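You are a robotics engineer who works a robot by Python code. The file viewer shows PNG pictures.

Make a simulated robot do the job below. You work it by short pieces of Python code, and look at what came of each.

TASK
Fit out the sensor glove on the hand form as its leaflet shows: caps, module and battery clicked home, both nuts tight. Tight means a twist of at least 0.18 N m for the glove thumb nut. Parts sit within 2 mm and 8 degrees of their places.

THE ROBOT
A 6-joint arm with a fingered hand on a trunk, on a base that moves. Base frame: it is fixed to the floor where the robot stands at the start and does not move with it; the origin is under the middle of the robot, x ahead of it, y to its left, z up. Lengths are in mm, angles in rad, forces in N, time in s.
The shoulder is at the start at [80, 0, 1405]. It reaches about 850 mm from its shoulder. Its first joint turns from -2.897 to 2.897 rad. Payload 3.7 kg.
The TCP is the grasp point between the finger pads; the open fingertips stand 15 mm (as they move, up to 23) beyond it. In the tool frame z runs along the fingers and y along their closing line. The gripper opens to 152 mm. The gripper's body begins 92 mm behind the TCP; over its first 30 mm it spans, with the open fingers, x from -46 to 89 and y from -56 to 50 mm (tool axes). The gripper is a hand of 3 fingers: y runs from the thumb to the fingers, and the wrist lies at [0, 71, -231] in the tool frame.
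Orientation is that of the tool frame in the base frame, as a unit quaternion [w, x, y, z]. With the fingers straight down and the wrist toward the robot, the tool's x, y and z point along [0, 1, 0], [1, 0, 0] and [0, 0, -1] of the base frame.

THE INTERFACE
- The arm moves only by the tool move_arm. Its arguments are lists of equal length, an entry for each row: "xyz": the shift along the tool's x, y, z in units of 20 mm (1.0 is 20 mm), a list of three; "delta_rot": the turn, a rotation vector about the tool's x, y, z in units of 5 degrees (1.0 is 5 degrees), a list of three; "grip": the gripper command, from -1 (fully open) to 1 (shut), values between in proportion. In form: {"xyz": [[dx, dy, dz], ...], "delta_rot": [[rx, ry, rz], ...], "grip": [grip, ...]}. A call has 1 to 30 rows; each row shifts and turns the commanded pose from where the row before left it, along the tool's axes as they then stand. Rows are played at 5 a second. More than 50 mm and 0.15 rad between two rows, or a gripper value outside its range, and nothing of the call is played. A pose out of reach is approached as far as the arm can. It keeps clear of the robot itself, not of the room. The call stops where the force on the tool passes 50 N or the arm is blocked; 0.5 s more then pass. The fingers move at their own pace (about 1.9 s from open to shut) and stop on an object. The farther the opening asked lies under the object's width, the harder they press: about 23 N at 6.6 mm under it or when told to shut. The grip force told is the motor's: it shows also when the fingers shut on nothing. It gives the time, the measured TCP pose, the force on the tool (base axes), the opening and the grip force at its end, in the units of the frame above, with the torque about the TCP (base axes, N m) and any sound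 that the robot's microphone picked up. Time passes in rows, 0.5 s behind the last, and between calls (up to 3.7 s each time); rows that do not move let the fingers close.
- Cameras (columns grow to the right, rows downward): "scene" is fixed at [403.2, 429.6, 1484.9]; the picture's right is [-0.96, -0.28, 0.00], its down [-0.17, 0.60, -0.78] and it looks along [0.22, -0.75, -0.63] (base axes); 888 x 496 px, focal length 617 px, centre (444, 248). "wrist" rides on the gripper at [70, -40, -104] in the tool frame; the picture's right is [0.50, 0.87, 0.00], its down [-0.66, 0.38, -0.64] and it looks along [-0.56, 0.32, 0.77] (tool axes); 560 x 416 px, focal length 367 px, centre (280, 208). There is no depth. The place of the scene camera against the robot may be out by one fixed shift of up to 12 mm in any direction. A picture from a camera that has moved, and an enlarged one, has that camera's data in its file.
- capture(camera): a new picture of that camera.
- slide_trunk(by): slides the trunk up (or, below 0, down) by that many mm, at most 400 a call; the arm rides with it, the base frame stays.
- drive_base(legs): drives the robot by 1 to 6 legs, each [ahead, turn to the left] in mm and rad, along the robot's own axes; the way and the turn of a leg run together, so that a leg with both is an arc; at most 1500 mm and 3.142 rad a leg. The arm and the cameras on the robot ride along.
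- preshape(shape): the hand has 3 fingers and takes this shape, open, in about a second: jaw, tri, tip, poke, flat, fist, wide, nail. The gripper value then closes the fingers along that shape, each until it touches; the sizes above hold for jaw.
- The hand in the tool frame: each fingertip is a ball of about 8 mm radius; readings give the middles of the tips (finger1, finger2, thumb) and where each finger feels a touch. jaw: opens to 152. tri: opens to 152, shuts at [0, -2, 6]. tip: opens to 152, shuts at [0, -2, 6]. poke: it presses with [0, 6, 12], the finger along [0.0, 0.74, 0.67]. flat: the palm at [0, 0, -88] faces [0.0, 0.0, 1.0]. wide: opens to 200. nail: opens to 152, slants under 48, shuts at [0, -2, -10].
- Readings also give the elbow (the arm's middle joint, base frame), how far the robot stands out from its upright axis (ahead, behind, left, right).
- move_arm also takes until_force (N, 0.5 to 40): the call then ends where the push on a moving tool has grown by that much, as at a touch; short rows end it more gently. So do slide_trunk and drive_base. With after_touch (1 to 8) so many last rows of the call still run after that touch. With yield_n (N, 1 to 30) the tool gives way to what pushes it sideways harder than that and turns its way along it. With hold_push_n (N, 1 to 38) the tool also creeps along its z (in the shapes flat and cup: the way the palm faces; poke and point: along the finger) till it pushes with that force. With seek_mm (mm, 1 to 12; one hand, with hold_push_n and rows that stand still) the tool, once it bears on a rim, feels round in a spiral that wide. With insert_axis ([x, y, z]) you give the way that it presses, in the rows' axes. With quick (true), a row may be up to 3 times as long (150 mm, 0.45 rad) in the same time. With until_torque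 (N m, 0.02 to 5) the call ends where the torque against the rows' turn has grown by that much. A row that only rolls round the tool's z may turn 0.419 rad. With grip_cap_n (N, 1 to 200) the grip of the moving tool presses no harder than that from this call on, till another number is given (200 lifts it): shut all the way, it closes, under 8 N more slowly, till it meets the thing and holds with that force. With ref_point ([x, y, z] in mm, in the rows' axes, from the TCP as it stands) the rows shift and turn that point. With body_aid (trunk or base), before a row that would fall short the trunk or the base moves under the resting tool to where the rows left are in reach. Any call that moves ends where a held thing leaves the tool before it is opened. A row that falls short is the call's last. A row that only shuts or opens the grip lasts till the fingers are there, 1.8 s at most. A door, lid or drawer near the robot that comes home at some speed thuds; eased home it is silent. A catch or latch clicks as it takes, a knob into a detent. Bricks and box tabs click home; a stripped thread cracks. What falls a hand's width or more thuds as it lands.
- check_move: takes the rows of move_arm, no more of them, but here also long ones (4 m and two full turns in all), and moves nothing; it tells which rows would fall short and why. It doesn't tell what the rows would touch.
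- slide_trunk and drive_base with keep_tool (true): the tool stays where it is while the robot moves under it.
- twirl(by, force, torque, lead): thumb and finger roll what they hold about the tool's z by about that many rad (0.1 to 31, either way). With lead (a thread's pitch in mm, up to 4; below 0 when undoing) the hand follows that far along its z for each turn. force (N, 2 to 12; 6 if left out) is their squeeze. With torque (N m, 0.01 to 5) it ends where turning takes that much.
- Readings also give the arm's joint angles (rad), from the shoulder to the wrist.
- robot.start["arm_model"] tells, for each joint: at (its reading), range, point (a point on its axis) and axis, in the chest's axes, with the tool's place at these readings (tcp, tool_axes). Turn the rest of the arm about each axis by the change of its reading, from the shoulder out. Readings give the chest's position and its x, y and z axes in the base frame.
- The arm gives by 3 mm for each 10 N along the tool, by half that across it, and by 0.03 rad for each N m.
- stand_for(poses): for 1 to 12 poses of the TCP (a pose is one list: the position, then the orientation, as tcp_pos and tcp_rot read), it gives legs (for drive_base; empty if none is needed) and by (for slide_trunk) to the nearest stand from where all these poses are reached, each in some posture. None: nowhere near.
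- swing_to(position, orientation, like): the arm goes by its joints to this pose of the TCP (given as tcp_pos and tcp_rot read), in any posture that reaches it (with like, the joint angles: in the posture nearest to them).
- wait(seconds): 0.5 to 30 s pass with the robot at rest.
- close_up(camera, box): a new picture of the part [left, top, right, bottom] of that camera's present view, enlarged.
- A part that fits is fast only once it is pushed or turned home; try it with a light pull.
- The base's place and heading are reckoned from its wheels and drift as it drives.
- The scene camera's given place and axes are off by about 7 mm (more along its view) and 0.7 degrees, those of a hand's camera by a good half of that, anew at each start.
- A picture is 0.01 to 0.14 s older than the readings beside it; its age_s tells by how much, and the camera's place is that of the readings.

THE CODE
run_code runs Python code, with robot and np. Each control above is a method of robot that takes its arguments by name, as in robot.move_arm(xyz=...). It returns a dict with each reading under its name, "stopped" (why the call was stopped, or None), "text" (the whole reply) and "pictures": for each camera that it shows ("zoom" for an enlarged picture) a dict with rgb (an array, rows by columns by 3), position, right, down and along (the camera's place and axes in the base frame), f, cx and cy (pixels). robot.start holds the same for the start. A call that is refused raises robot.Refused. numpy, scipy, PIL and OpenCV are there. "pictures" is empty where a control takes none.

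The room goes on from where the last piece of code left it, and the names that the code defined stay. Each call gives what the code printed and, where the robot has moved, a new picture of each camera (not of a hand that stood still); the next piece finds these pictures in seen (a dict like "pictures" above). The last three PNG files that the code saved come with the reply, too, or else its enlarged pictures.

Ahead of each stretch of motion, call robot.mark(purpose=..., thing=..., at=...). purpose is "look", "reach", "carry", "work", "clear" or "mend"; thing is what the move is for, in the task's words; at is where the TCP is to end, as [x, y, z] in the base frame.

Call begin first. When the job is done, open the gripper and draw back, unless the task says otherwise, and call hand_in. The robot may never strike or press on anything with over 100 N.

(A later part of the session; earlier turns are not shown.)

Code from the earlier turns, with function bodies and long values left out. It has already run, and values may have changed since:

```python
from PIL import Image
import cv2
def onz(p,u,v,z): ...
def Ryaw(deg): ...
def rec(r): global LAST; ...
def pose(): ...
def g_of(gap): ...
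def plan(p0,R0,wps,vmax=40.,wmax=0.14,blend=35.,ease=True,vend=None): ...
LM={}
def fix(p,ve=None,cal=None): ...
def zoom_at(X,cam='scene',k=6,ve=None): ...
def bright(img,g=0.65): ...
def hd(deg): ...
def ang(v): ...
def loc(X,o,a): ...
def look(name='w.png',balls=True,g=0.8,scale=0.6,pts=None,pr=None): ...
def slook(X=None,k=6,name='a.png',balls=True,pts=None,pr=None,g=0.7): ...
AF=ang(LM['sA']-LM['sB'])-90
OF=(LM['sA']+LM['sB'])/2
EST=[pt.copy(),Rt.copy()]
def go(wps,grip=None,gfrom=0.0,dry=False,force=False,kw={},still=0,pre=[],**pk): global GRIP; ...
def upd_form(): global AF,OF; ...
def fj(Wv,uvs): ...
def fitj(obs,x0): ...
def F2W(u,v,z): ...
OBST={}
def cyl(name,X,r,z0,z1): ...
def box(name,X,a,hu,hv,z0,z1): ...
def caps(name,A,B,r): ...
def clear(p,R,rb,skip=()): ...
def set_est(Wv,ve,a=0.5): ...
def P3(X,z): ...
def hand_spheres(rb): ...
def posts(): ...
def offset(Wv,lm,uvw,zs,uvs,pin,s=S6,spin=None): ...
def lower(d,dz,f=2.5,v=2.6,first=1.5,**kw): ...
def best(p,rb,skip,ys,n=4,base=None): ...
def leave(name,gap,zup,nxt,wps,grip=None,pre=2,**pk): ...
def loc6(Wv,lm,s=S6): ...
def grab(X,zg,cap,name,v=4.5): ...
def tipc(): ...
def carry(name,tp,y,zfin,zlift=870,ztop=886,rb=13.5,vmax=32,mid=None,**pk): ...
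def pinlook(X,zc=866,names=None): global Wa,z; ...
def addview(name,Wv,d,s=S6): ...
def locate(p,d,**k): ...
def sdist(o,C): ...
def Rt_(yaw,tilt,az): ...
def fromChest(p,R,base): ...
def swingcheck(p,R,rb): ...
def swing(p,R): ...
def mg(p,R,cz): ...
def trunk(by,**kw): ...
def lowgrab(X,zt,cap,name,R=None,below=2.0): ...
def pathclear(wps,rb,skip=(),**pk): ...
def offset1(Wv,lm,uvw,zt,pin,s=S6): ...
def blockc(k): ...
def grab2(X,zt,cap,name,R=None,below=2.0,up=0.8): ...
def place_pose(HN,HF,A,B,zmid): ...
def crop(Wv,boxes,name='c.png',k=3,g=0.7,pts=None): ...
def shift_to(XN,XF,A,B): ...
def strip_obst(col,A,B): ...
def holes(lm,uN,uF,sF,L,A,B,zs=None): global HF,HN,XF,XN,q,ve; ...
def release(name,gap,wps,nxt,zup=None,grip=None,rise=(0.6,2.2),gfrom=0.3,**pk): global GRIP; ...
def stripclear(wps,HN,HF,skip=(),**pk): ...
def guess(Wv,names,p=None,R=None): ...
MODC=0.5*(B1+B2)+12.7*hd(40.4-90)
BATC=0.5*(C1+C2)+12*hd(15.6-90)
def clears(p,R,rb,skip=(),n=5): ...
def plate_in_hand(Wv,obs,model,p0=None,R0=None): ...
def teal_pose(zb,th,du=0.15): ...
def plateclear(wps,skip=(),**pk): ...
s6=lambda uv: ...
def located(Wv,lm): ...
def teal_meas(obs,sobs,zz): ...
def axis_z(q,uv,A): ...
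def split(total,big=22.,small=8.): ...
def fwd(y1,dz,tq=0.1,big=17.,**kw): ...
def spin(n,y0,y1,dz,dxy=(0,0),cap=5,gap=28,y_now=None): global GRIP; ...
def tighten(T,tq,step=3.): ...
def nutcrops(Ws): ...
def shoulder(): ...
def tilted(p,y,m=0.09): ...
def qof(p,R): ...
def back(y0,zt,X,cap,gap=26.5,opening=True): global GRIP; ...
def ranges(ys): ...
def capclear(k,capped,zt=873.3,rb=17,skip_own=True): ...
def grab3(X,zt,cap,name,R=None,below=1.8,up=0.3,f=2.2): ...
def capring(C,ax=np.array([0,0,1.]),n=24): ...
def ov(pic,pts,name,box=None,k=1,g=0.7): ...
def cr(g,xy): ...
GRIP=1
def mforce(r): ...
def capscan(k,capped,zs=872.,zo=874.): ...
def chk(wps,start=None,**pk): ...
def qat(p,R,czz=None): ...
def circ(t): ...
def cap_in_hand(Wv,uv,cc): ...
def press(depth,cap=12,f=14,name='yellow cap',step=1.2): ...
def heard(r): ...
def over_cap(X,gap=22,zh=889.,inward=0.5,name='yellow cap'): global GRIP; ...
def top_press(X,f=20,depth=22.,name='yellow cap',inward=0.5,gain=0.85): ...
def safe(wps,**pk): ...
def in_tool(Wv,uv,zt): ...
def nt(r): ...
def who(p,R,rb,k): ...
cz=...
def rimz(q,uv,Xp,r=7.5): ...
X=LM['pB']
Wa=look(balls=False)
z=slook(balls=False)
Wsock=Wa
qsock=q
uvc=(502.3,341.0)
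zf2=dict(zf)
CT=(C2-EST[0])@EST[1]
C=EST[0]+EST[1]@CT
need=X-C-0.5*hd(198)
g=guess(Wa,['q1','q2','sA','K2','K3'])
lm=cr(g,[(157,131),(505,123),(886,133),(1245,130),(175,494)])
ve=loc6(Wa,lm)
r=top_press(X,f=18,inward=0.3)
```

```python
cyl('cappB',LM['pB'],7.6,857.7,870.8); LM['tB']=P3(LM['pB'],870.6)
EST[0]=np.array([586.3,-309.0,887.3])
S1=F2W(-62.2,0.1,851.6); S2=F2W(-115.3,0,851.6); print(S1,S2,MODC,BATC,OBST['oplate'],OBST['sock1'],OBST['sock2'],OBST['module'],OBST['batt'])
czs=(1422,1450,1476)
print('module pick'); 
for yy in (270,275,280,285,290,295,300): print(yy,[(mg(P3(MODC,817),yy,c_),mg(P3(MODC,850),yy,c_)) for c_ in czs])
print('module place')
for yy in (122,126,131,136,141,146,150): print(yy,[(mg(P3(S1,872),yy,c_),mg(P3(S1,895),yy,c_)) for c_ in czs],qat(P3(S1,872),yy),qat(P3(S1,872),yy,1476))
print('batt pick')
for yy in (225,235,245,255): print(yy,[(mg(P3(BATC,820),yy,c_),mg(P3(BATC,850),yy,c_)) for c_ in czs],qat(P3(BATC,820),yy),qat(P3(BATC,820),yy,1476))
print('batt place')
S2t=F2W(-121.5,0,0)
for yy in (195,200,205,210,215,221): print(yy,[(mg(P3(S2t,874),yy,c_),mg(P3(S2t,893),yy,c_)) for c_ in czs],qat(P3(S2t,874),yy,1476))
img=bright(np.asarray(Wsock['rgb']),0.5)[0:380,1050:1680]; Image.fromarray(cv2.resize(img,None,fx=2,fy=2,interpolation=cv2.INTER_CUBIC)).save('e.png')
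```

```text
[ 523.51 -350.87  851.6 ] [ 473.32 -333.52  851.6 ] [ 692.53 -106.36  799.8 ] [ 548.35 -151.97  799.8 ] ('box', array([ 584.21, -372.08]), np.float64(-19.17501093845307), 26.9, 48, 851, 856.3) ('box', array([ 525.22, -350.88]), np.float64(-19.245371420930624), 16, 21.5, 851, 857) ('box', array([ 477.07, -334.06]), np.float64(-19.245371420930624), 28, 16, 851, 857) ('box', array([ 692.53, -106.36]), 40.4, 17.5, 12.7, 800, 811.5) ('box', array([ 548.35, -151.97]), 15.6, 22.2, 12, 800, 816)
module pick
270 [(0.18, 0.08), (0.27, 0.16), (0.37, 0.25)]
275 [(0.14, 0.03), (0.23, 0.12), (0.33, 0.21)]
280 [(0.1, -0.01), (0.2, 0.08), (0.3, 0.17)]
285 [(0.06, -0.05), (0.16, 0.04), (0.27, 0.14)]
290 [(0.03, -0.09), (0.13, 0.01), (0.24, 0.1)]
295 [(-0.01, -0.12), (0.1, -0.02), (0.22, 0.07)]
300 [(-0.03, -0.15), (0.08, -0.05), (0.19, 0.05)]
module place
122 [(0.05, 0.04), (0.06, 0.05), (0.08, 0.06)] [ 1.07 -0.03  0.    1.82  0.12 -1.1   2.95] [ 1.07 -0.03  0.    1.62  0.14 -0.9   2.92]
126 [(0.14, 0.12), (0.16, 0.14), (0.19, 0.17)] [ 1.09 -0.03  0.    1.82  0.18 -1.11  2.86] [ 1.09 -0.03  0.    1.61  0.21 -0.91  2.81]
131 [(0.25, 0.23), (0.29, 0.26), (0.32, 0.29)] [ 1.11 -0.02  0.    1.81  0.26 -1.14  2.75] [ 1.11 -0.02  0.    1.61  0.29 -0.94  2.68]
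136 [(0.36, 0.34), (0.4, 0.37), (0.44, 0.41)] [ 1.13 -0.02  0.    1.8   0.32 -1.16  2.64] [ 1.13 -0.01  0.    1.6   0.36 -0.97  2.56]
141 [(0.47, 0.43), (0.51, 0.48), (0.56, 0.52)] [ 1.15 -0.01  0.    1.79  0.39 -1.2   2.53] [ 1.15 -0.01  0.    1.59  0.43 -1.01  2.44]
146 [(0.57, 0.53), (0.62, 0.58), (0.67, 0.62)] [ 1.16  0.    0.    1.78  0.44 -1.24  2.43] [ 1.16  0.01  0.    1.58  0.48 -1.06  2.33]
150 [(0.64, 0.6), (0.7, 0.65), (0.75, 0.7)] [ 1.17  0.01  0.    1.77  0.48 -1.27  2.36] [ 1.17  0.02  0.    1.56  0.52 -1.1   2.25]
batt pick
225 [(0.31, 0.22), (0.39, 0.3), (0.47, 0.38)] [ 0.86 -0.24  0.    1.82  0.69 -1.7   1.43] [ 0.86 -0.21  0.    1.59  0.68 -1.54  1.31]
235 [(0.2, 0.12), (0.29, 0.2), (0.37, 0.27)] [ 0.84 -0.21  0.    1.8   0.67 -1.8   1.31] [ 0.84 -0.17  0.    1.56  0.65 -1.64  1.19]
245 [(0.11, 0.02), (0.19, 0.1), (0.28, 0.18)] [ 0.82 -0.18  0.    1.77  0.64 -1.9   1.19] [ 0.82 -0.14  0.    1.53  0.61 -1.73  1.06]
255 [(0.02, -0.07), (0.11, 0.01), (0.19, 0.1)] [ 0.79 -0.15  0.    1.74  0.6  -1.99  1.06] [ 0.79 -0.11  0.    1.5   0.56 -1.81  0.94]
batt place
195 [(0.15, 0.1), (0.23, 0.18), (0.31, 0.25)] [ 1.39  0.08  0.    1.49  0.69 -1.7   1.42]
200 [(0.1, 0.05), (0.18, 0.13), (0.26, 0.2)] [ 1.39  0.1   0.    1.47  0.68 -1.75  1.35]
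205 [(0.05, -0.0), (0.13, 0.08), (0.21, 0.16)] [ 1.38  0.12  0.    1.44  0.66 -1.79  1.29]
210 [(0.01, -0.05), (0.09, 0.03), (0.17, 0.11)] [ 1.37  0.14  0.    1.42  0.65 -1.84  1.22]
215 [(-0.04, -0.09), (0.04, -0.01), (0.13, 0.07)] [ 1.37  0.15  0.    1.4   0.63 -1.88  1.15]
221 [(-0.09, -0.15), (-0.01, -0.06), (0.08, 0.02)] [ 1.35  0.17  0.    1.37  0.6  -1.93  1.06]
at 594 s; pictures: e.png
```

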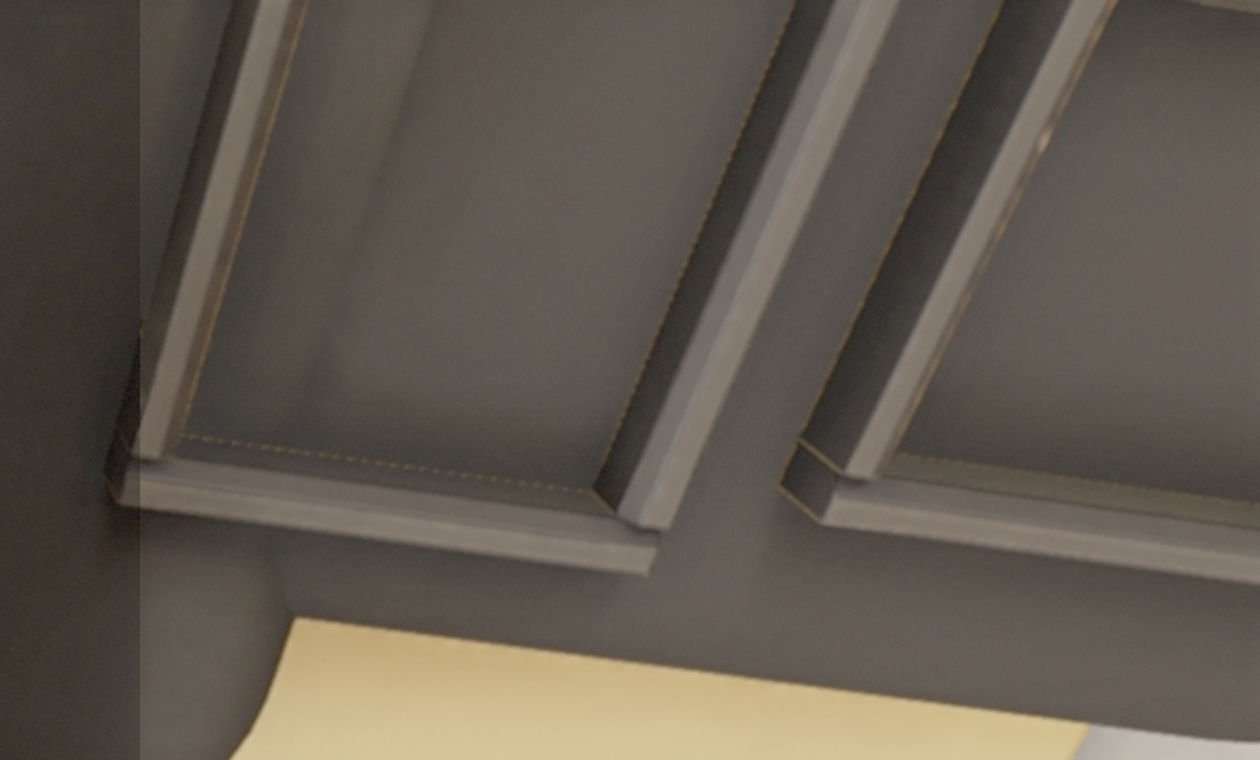

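```python
def ee(x,y): return (1050+(x+0.5)/2,(y+0.5)/2)
for nm,xy,zz in [('floor rear +v',(595,491),851.6),('floor front +v',(183,436),851.6),('floor rear far',(793,0),851.6),('floor front far',(305,0),851.6),('K3',(650,575),857.3),('K2',(118,503),857.3),('rear outer far',(897,0),857.3),('rear flat inner far',(866,0),857.3),('rear wall top',(617,512),855.8),('front outer far',(257,0),857.3),('J front +v top',(825,525),857.3),('J base',(781,483),851.6),('J outer far base',(1000,0),851.6),('J +v outer',(1259,583),857.3),('J floor +v',(1259,502),851.6),('J floor +v2',(895,454),851.6),('J floor front',(1115,3),851.6)]:
    P=onz(qsock,*ee(*xy),zz); print(nm,np.round(loc(P,OF,AF),1))
zs=zoom_at(P3((S1+S2)/2,855),k=6); Image.fromarray(bright(np.asarray(zs['rgb']),0.5)).save('a.png')
zm=zoom_at(P3(MODC,810),k=10); Image.fromarray(bright(np.asarray(zm['rgb']),0.7)).save('d.png')
zb=zoom_at(P3(BATC,810),k=10); Image.fromarray(bright(np.asarray(zb['rgb']),0.7)).save('e.png')
```

```text
floor rear +v [-77.   18.6 851.6]
floor front +v [-49.4  18.6 851.6]
floor rear far [-76.7  -9.9 851.6]
floor front far [-49.1  -6.3 851.6]
K3 [-79.9  21.6 857.3]
K2 [-44.9  21.5 857.3]
rear outer far [-79.6 -11.1 857.3]
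rear flat inner far [-77.9 -10.9 857.3]
rear wall top [-76.9  18.4 855.8]
front outer far [-44.9  -6.7 857.3]
J front +v top [-89.4  17.1 857.3]
J base [-88.7  16.5 851.6]
J outer far base [-88.4 -11.3 851.6]
J +v outer [-118.4   17.1  857.3]
J floor +v [-119.8   13.7  851.6]
J floor +v2 [-95.   13.8 851.6]
J floor front [-94.9 -12.  851.6]
at 594 s; pictures: a.png, d.png, e.png
```

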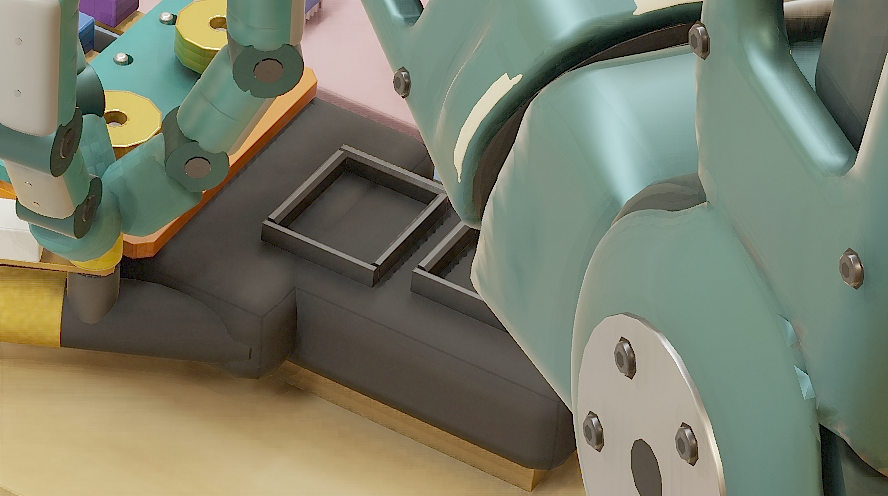

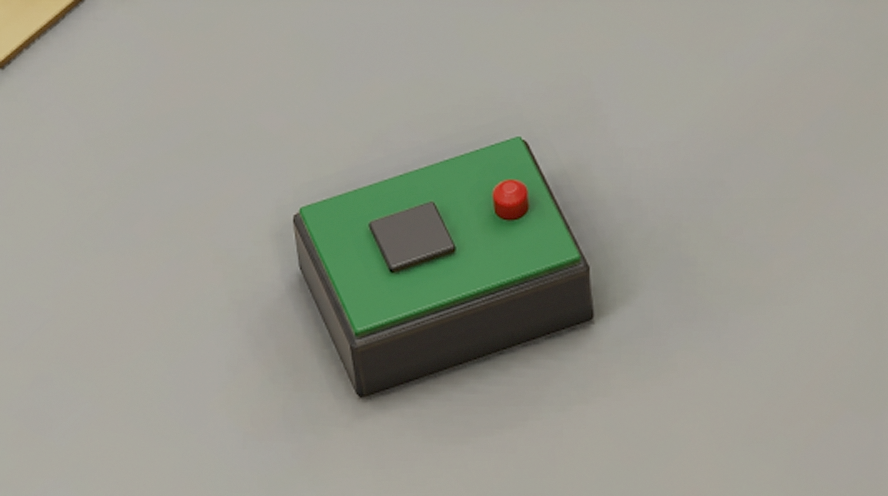

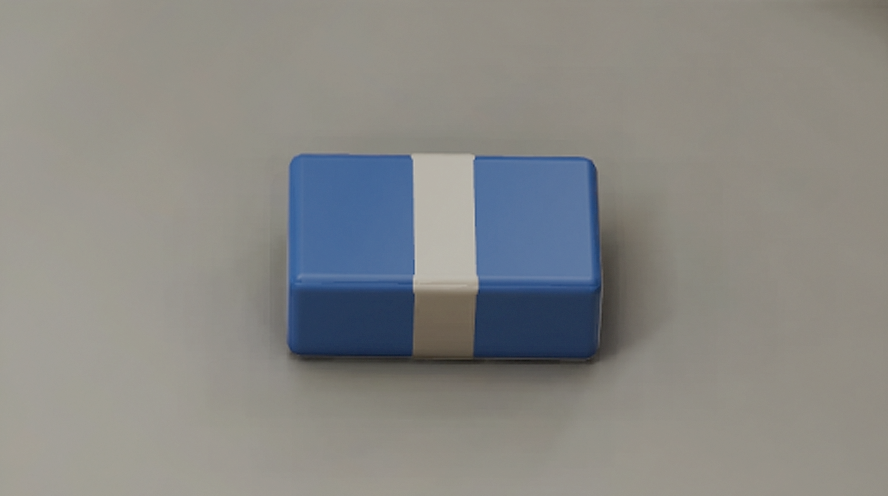

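```python
qm=fix(zm); qb=fix(zb)
PC=np.array([onz(qm,*p,812.5) for p in [(300,209),(521,138),(581,260),(358,333)]]); print(PC,PC.mean(0),[round(np.linalg.norm(PC[i]-PC[(i+1)%4]),1) for i in range(4)],ang(PC[0]-PC[1]),ang(PC[3]-PC[2]))
BB=np.array([onz(qm,*p,799.8) for p in [(360,398),(594,319)]]); print(BB,np.linalg.norm(BB[0]-BB[1]))
Mc=PC.mean(0); Ma=(ang(PC[0]-PC[1])+ang(PC[3]-PC[2]))/2
print('LED',loc(onz(qm,510,188,816.5),Mc,Ma),'chip',loc(onz(qm,412,235,814),Mc,Ma), 'BB',[loc(b,Mc,Ma) for b in BB])
BT=np.array([onz(qb,*p,815.3) for p in [(291,154),(597,158),(602,285),(290,281)]]); print(BT.mean(0),[round(np.linalg.norm(BT[i]-BT[(i+1)%4]),1) for i in range(4)],ang(BT[0]-BT[1]),ang(BT[3]-BT[2]))
print([loc(onz(qb,*p,799.8),BT.mean(0),ang(BT[3]-BT[2])) for p in [(288,355),(598,359)]])
box('sock1',F2W(-62.35,0.05,0),AF,17.5,21.5,851,857.3); box('sock2',F2W(-115.2,0,0),AF,26.5,16.8,851,857.3)
S1=F2W(-62.35,0.05,851.6)
for yy in (130.8,135,140):
    for zz in (876,873,871.5,870):
        print(yy,zz,[clear(P3(S1+1.0*hd(70.8),zz),Ryaw(yy),rb,sk) for rb,sk in ((22.5,()),(22.5,('sock1','sock2')),(27,('sock1','sock2')))])
```

```text
[[ 714.2  -105.43  812.5 ]
 [ 688.82 -127.39  812.5 ]
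 [ 671.88 -107.9   812.5 ]
 [ 697.09  -86.18  812.5 ]] [ 693.   -106.72  812.5 ] [np.float64(33.6), np.float64(25.8), np.float64(33.3), np.float64(25.8)] 40.86354407288636 40.744655217802496
[[ 697.48  -84.99  799.8 ]
 [ 670.9  -108.26  799.8 ]] 35.32448204982735
LED [-11.08  -0.73 816.5 ] chip [  4.08  -0.18 814.  ] BB [array([ 17.59,  13.52, 799.8 ]), array([-17.73,  13.28, 799.8 ])]
[ 548.58 -152.75  815.3 ] [np.float64(44.4), np.float64(24.3), np.float64(44.4), np.float64(24.4)] 15.578768546176455 15.611703890757505
[array([ 22.33,  12.44, 799.8 ]), array([-22.22,  12.44, 799.8 ])]
130.8 876 [(3.3, 'sock2'), (8.8, 'nutB'), (5.0, 'nutB')]
130.8 873 [(0.3, 'sock2'), (5.9, 'palm'), (3.8, 'nutB')]
130.8 871.5 [(-1.1, 'sock2'), (4.4, 'palm'), (3.2, 'oplate')]
130.8 870 [(-2.6, 'sock2'), (2.9, 'palm'), (2.2, 'oplate')]
135 876 [(3.5, 'sock2'), (8.4, 'nutB'), (4.5, 'nutB')]
135 873 [(0.6, 'sock2'), (5.9, 'palm'), (3.3, 'nutB')]
135 871.5 [(-0.9, 'sock2'), (4.4, 'palm'), (2.5, 'oplate')]
135 870 [(-2.3, 'sock2'), (2.9, 'palm'), (1.3, 'oplate')]
140 876 [(3.3, 'sock1'), (7.9, 'oplate'), (4.6, 'nutB')]
140 873 [(0.4, 'sock1'), (5.6, 'oplate'), (3.1, 'oplate')]
140 871.5 [(-1.1, 'sock1'), (4.4, 'palm'), (1.8, 'oplate')]
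140 870 [(-2.6, 'sock1'), (2.9, 'palm'), (0.6, 'oplate')]
at 594 s; pictures: none, as the robot has not moved
```

```python
MODC=P3(Mc,799.8); box('module',MODC,Ma,17.4,13.2,800,812.5)
y_=Ma+240; Hm=P3(MODC+1.0*hd(Ma+180),833)
wps=[(P3(EST[0]+[1,5,0],903),141),(P3([640,-215,0],890),205),(P3(Hm+[-4,-9,0],846),y_-11),(Hm,y_)]
print(y_,pathclear(wps,28,skip=('cappB',)),pathclear(wps,10,skip=('cappB',)),mg(Hm,y_,cz))
P_=plan(EST[0],EST[1],wps,vmax=40,wmax=0.145); print(len(P_),[mg(p,R,cz) for p,R in P_]); print([clear(p,R,28.5,())[0] for p,R in P_])
print(safe(wps))
```

```text
280.8040996453444 (9.6, 'nutA', 1) (5.0, 'module', 178) 0.04
20 [0.16, 0.26, 0.38, 0.5, 0.61, 0.59, 0.53, 0.48, 0.42, 0.37, 0.33, 0.28, 0.24, 0.2, 0.16, 0.12, 0.09, 0.06, 0.04, 0.04]
[14.7, 18.2, 15.0, 13.2, 14.2, 19.8, 24.5, 31.3, 34.4, 39.7, 49.5, 55.7, 44.8, 37.1, 31.6, 26.2, 20.9, 15.1, 11.4, 10.3]
True
at 594 s; pictures: scene, wrist
```

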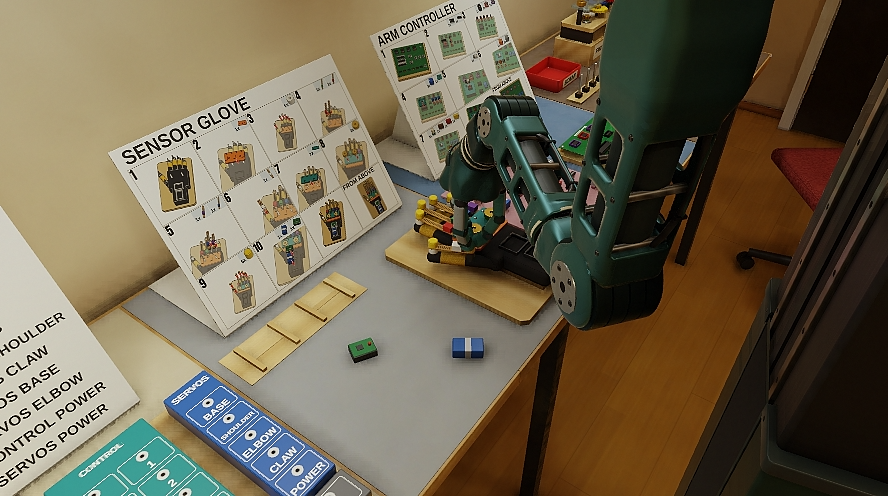

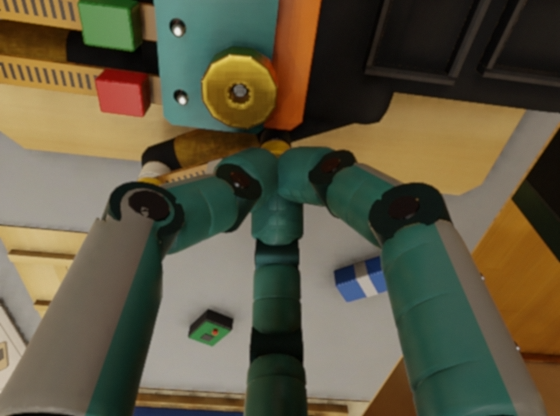

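```python
robot.mark(purpose='reach',thing='module',at=[float(Hm[0]),float(Hm[1]),817.3])
r=go(wps,grip=g_of(40),gfrom=0.35,vmax=40,wmax=0.145)
for i,P in enumerate(PC): LM['M%d'%i]=P
LM['led']=P3(MODC+11.1*hd(Ma+180)+0.7*hd(Ma-90),816.5)
Wa=look(balls=False,pts=PC); z=slook(balls=True,X=P3(MODC,815)); g=guess(Wa,['M0','M1','M2','M3','led','bc1','bc2','bc3','bc4']); print(g)
```

```text
rows 20 min margin 0.04 at 19 max jump 0.12 q_end [ 0.32  0.19  0.    1.4   0.6  -1.97  1.08]
t 598.3 p [692.8, -107.6, 828.7] yaw -79.2 F [0.6, -0.4, 0.7] M [0.01, -0.02, 0.0] gap 40.4 ff 0.0 tips [[24.2, 13.4, 6.1], [-23.4, 14.0, 5.7], [0.1, -27.9, 5.0]]
   read-est [ 1.08 -0.28 -3.81] [-0.48  0.14 -0.02]
{'M0': (556, 234), 'M1': (548, 358), 'M2': (443, 358), 'M3': (435, 235), 'led': (498, 349), 'bc1': (929, 421), 'bc2': (1223, 323), 'bc3': (565, -1254), 'bc4': (1715, -2745)}
at 598 s; pictures: scene, wrist, w.png, a.png
```

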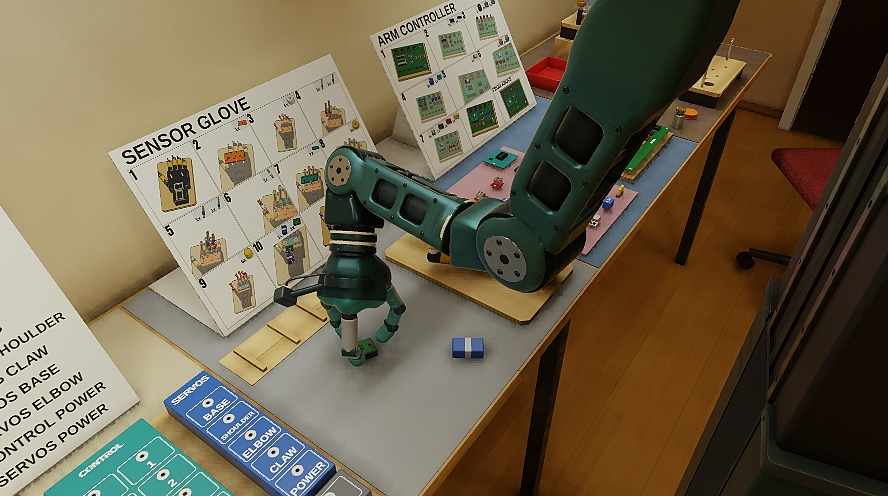

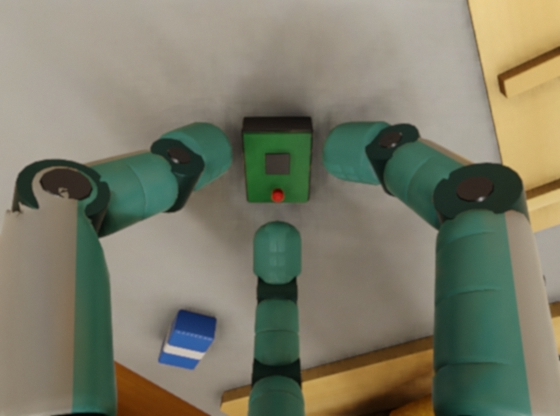

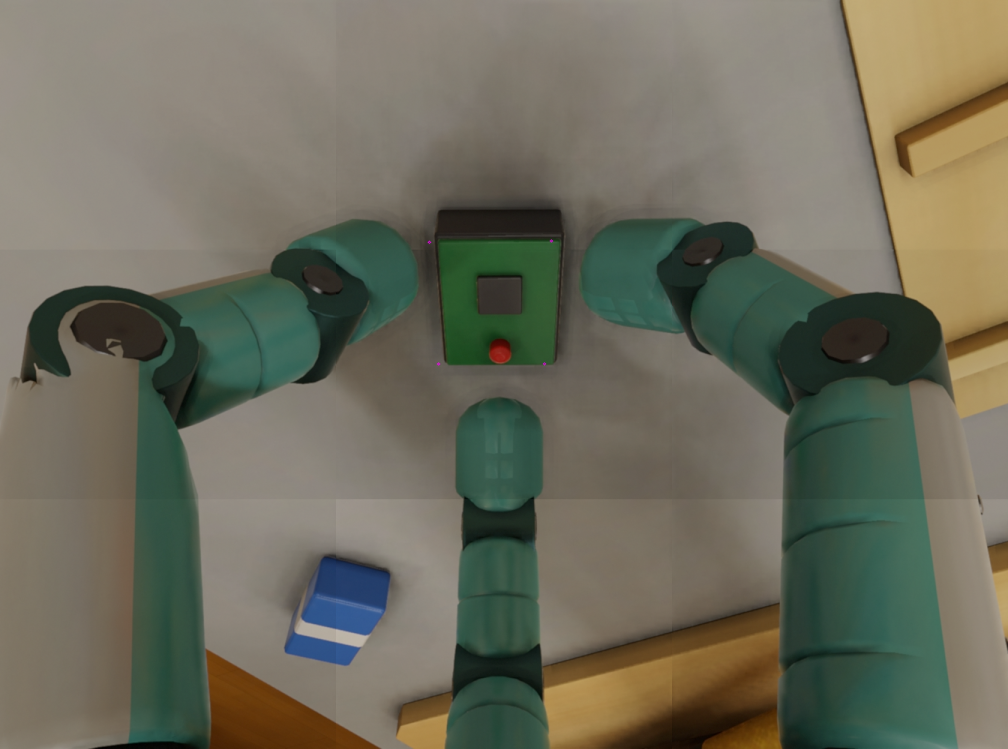

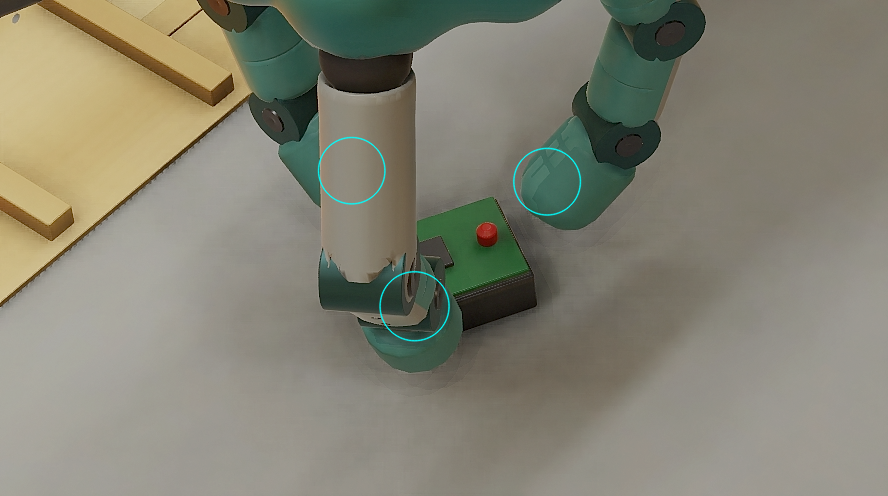

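```python
g={'M0':(560,238),'M1':(554,364),'M2':(445,364),'M3':(438,238),'led':(499,352),'bd1':(401,735)}; crop(Wa,list(g.values()),g=0.55)
```

```text
at 598 s; pictures: c.png
```

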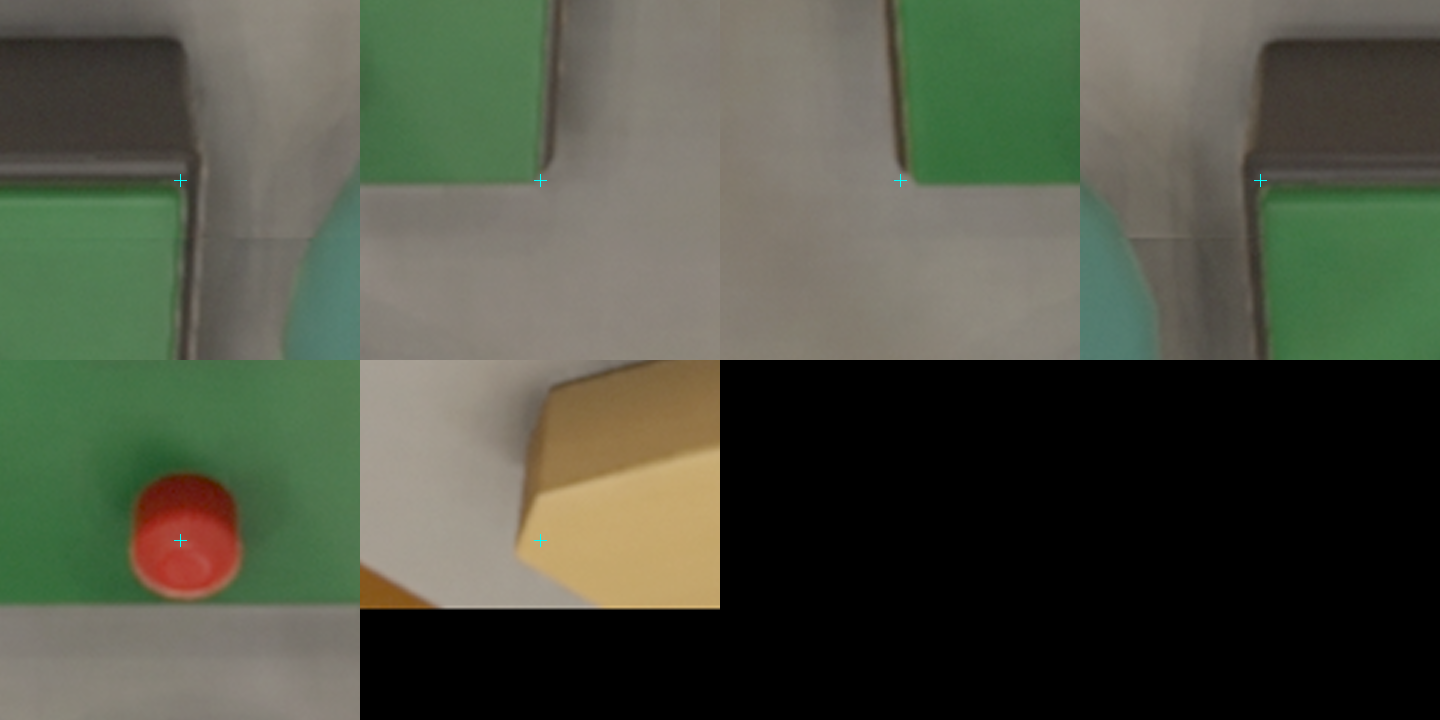

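```python
lm=cr(g,[(179,197),(539,184),(911,185),(1264,198),(None,None),(None,None)]); ve=loc6(Wa,lm); q=fix(Wa,ve)
P4=np.array([onz(q,*s6(lm['M%d'%i]),812.5) for i in range(4)]); print(P4.mean(0),[round(np.linalg.norm(P4[i]-P4[(i+1)%4]),1) for i in range(4)],ang(P4[0]-P4[1]),ang(P4[3]-P4[2]))
print(loc(EST[0],MODC,Ma), pose()[0], 'led',axis_z(q,s6((500,357.4)),LM['led']))
print('bottom',[loc(onz(q,*s6(u),799.8),MODC,Ma) for u in [(560+(186-180)/5,238+(38-180)/5),(438+(1259-1260)/5,238+(40-180)/5)]])
```

```text
locate worst px 1.7
tool [ 692.44 -106.33  829.38] yaw -79.38 [-0.18 -0.3 ] | est was [ 0.23 -1.16  2.1 ] -79.20 [-0.06 -0.19]
[ 693.   -106.76  812.5 ] [np.float64(33.6), np.float64(25.9), np.float64(33.6), np.float64(25.5)] 41.54838701598895 40.76147047789953
[ -0.16   0.66 829.38] [ 693.84 -107.71  829.69] led (np.float64(816.7270382402912), np.float64(0.6674168145115769))
bottom [array([ 17.82, -13.77, 799.8 ]), array([ 17.69,  13.92, 799.8 ])]
at 598 s; pictures: none, as the robot has not moved
```

```python
tg=P3(MODC+0.9*hd(Ma+180),817.2); d=tg-EST[0]
r=lower(P3(d,0)*0.8,-d[2],f=2.5,v=3.5,first=2.0)
Wa=look(balls=False); g=guess(Wa,['M0','M1','M2','M3']); crop(Wa,list(g.values()),g=0.55)
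```

```text
rows 4 min margin 0.06 at 0 max jump 0.01 q_end [ 0.31  0.2   0.    1.34  0.59 -1.92  1.05]
t 599.5 p [690.7, -110.3, 818.9] yaw -79.4 F [0.3, 0.4, 1.0] M [-0.02, -0.03, 0.01] gap 40.4 ff 0.1 tips [[24.2, 13.4, 6.1], [-23.4, 14.0, 5.7], [0.1, -27.9, 5.0]]
   read-est [-0.41 -2.68  1.71] [-0.1   0.14 -0.14]
at 600 s; pictures: scene, wrist, w.png, c.png
```

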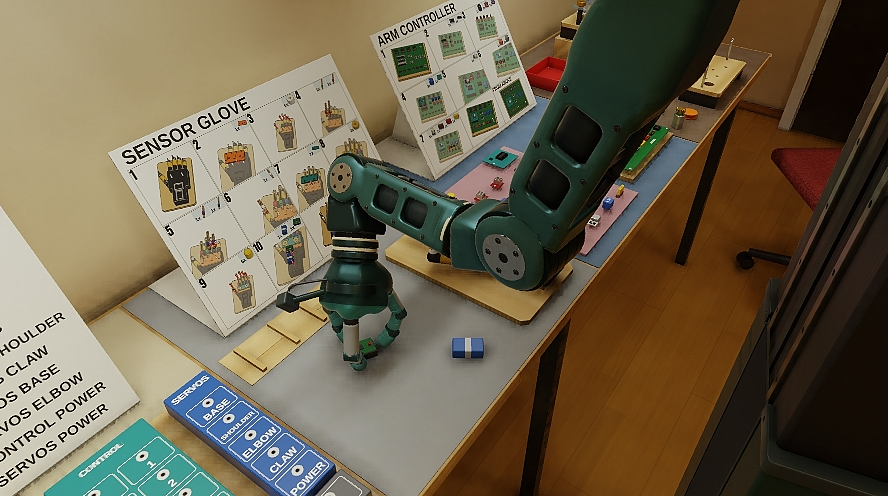

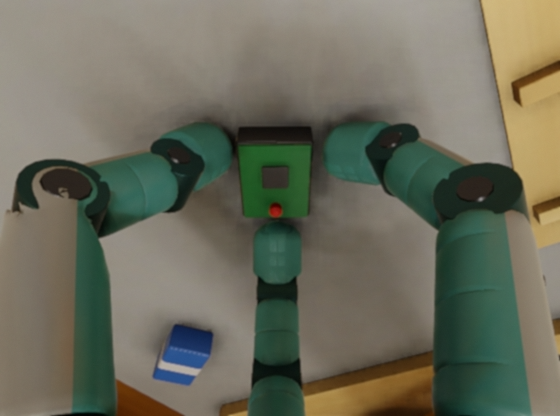

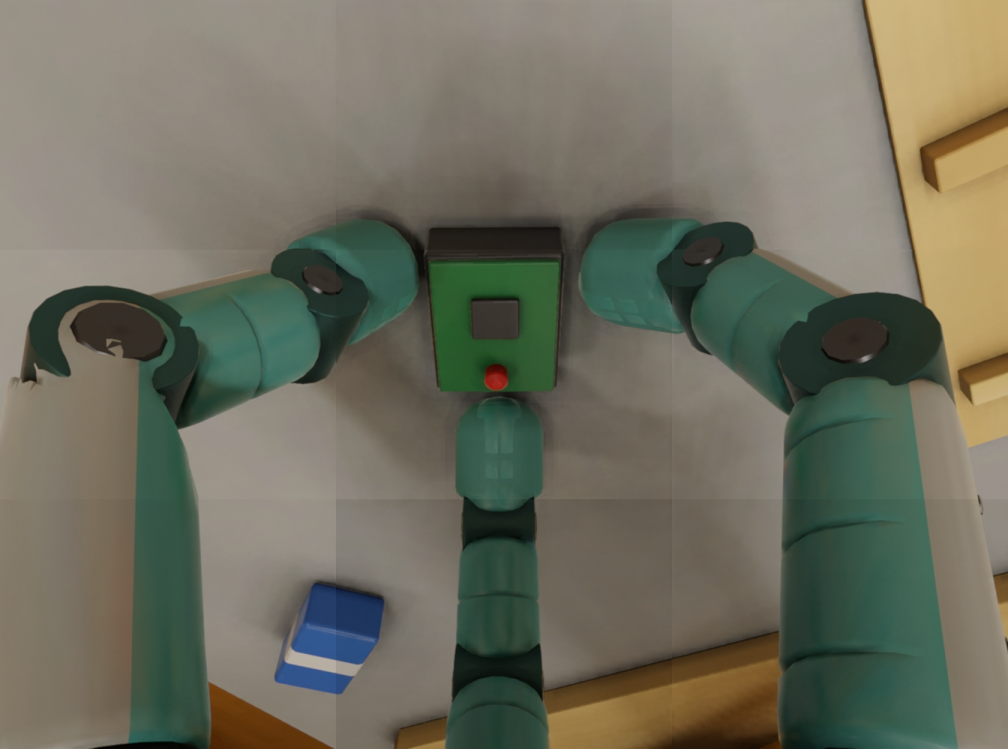

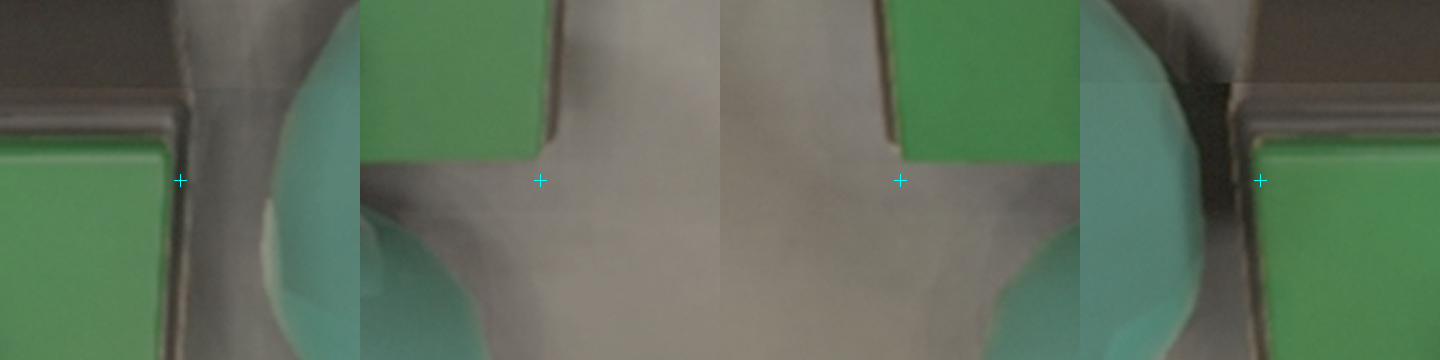

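```python
lm=cr(g,[(168,152),(543,160),(903,162),(1256,155)]); ve=loc6(Wa,lm); print(loc(EST[0],MODC,Ma))
```

```text
locate worst px 1.3
tool [ 691.92 -107.87  818.16] yaw -79.68 [-0.15 -0.27] | est was [ 0.38  0.49 -0.79] -79.30 [-0.13 -0.26]
[ -1.57  -0.16 818.16]
at 600 s; pictures: none, as the robot has not moved
```

```python
xyz=[[0,0,1.25/20],[0,0,0],[0,0,0]]
r=rec(robot.move_arm(xyz=xyz,delta_rot=[[0,0,0]]*3,grip=[GRIP,1,1],grip_cap_n=8)); GRIP=1; EST[0][2]-=1.25
Wa=look(balls=False); g=guess(Wa,['M0','M1','M2','M3']); crop(Wa,list(g.values()),g=0.55); z=slook(balls=False,X=P3(MODC,815))
```

```text
t 601.2 p [691.9, -109.0, 816.3] yaw -79.4 F [-0.2, 0.6, 0.6] M [0.02, 0.02, -0.01] gap 30.1 ff 6.8 tips [[20.0, 12.5, 5.8], [-19.2, 10.9, 5.1], [0.0, -23.5, 5.8]]
   > mean force: [0.24, -0.18, -0.25]
   > touch: [[17.2, 6.9, 6.2], [-12.6, 7.4, 4.7], [2.6, -17.6, 5.8]]
at 601 s; pictures: scene, wrist, w.png, c.png, a.png
```

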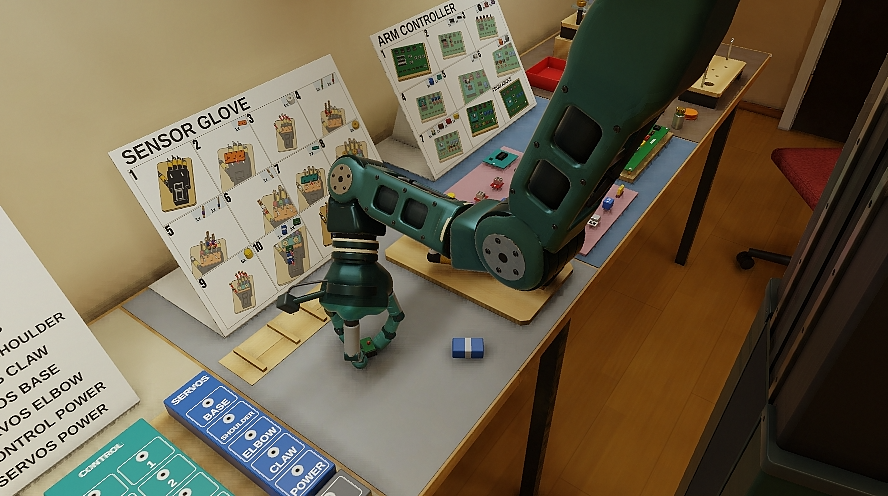

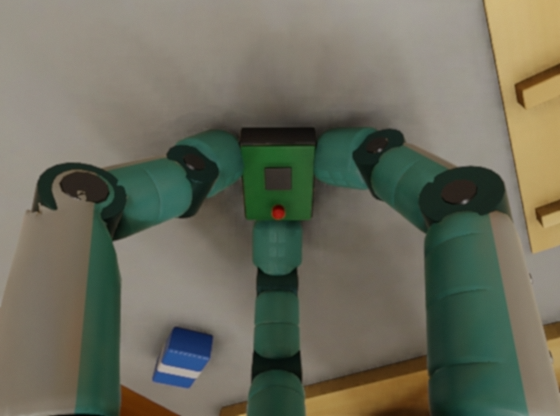

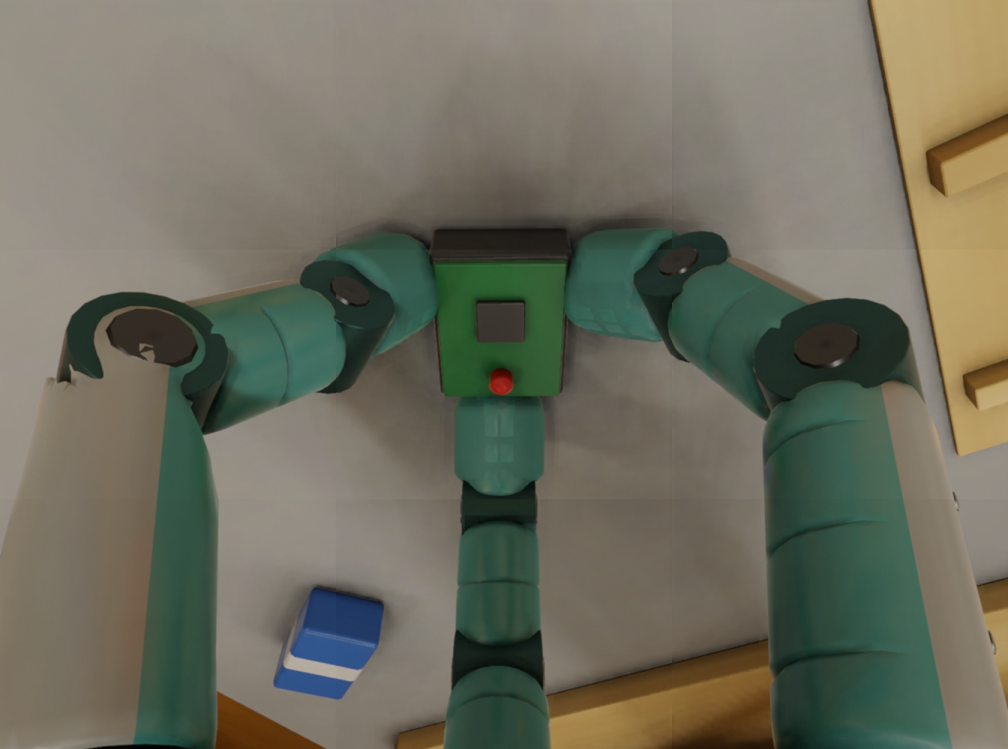

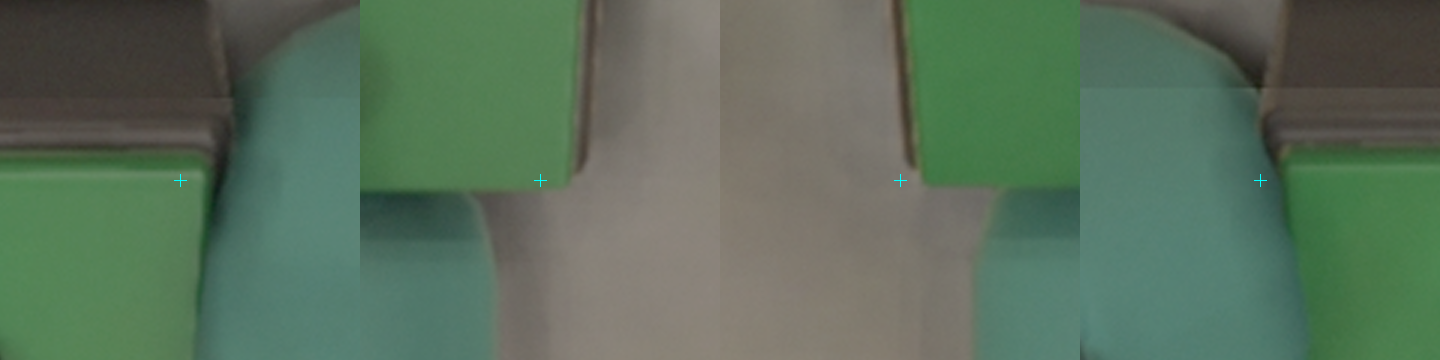

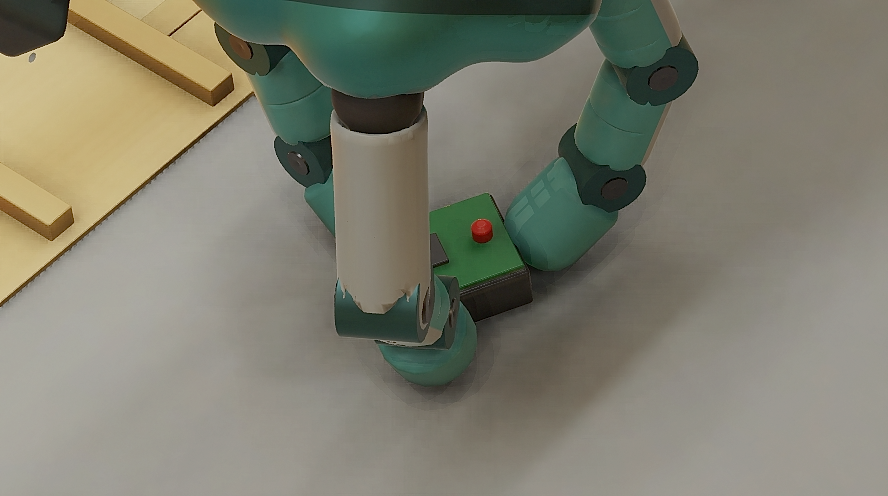

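```python
OBST.pop('module',None)
robot.mark(purpose='carry',thing='module',at=[float(S1[0]),float(S1[1]),872.7])
r=trunk(54); cz=r['chest position'][2]
Wa=look(balls=False); g={'M0':(565,264),'M1':(558,396),'M2':(446,396),'M3':(437,263)}; crop(Wa,list(g.values())+[(566,231),(435,230),(501,383)],g=0.55); z=slook(balls=False)
```

```text
t 602.4 p [692.6, -109.0, 869.8] yaw -79.4 F [-0.1, 0.1, 0.5] M [0.0, 0.03, 0.0] gap 29.2 ff 7.6 tips [[20.0, 12.5, 5.8], [-17.5, 10.1, 5.6], [0.0, -23.5, 5.8]]
   > touch: [[16.5, 6.8, 6.3], [-13.0, 6.8, 5.7], [1.6, -18.3, 5.8]]
   read-est [ 0.52 -1.17 -0.86] [-0.18  0.05  0.07]
[298.3, -15.9, 1475.8]
at 602 s; pictures: scene, wrist, w.png, c.png, a.png
```

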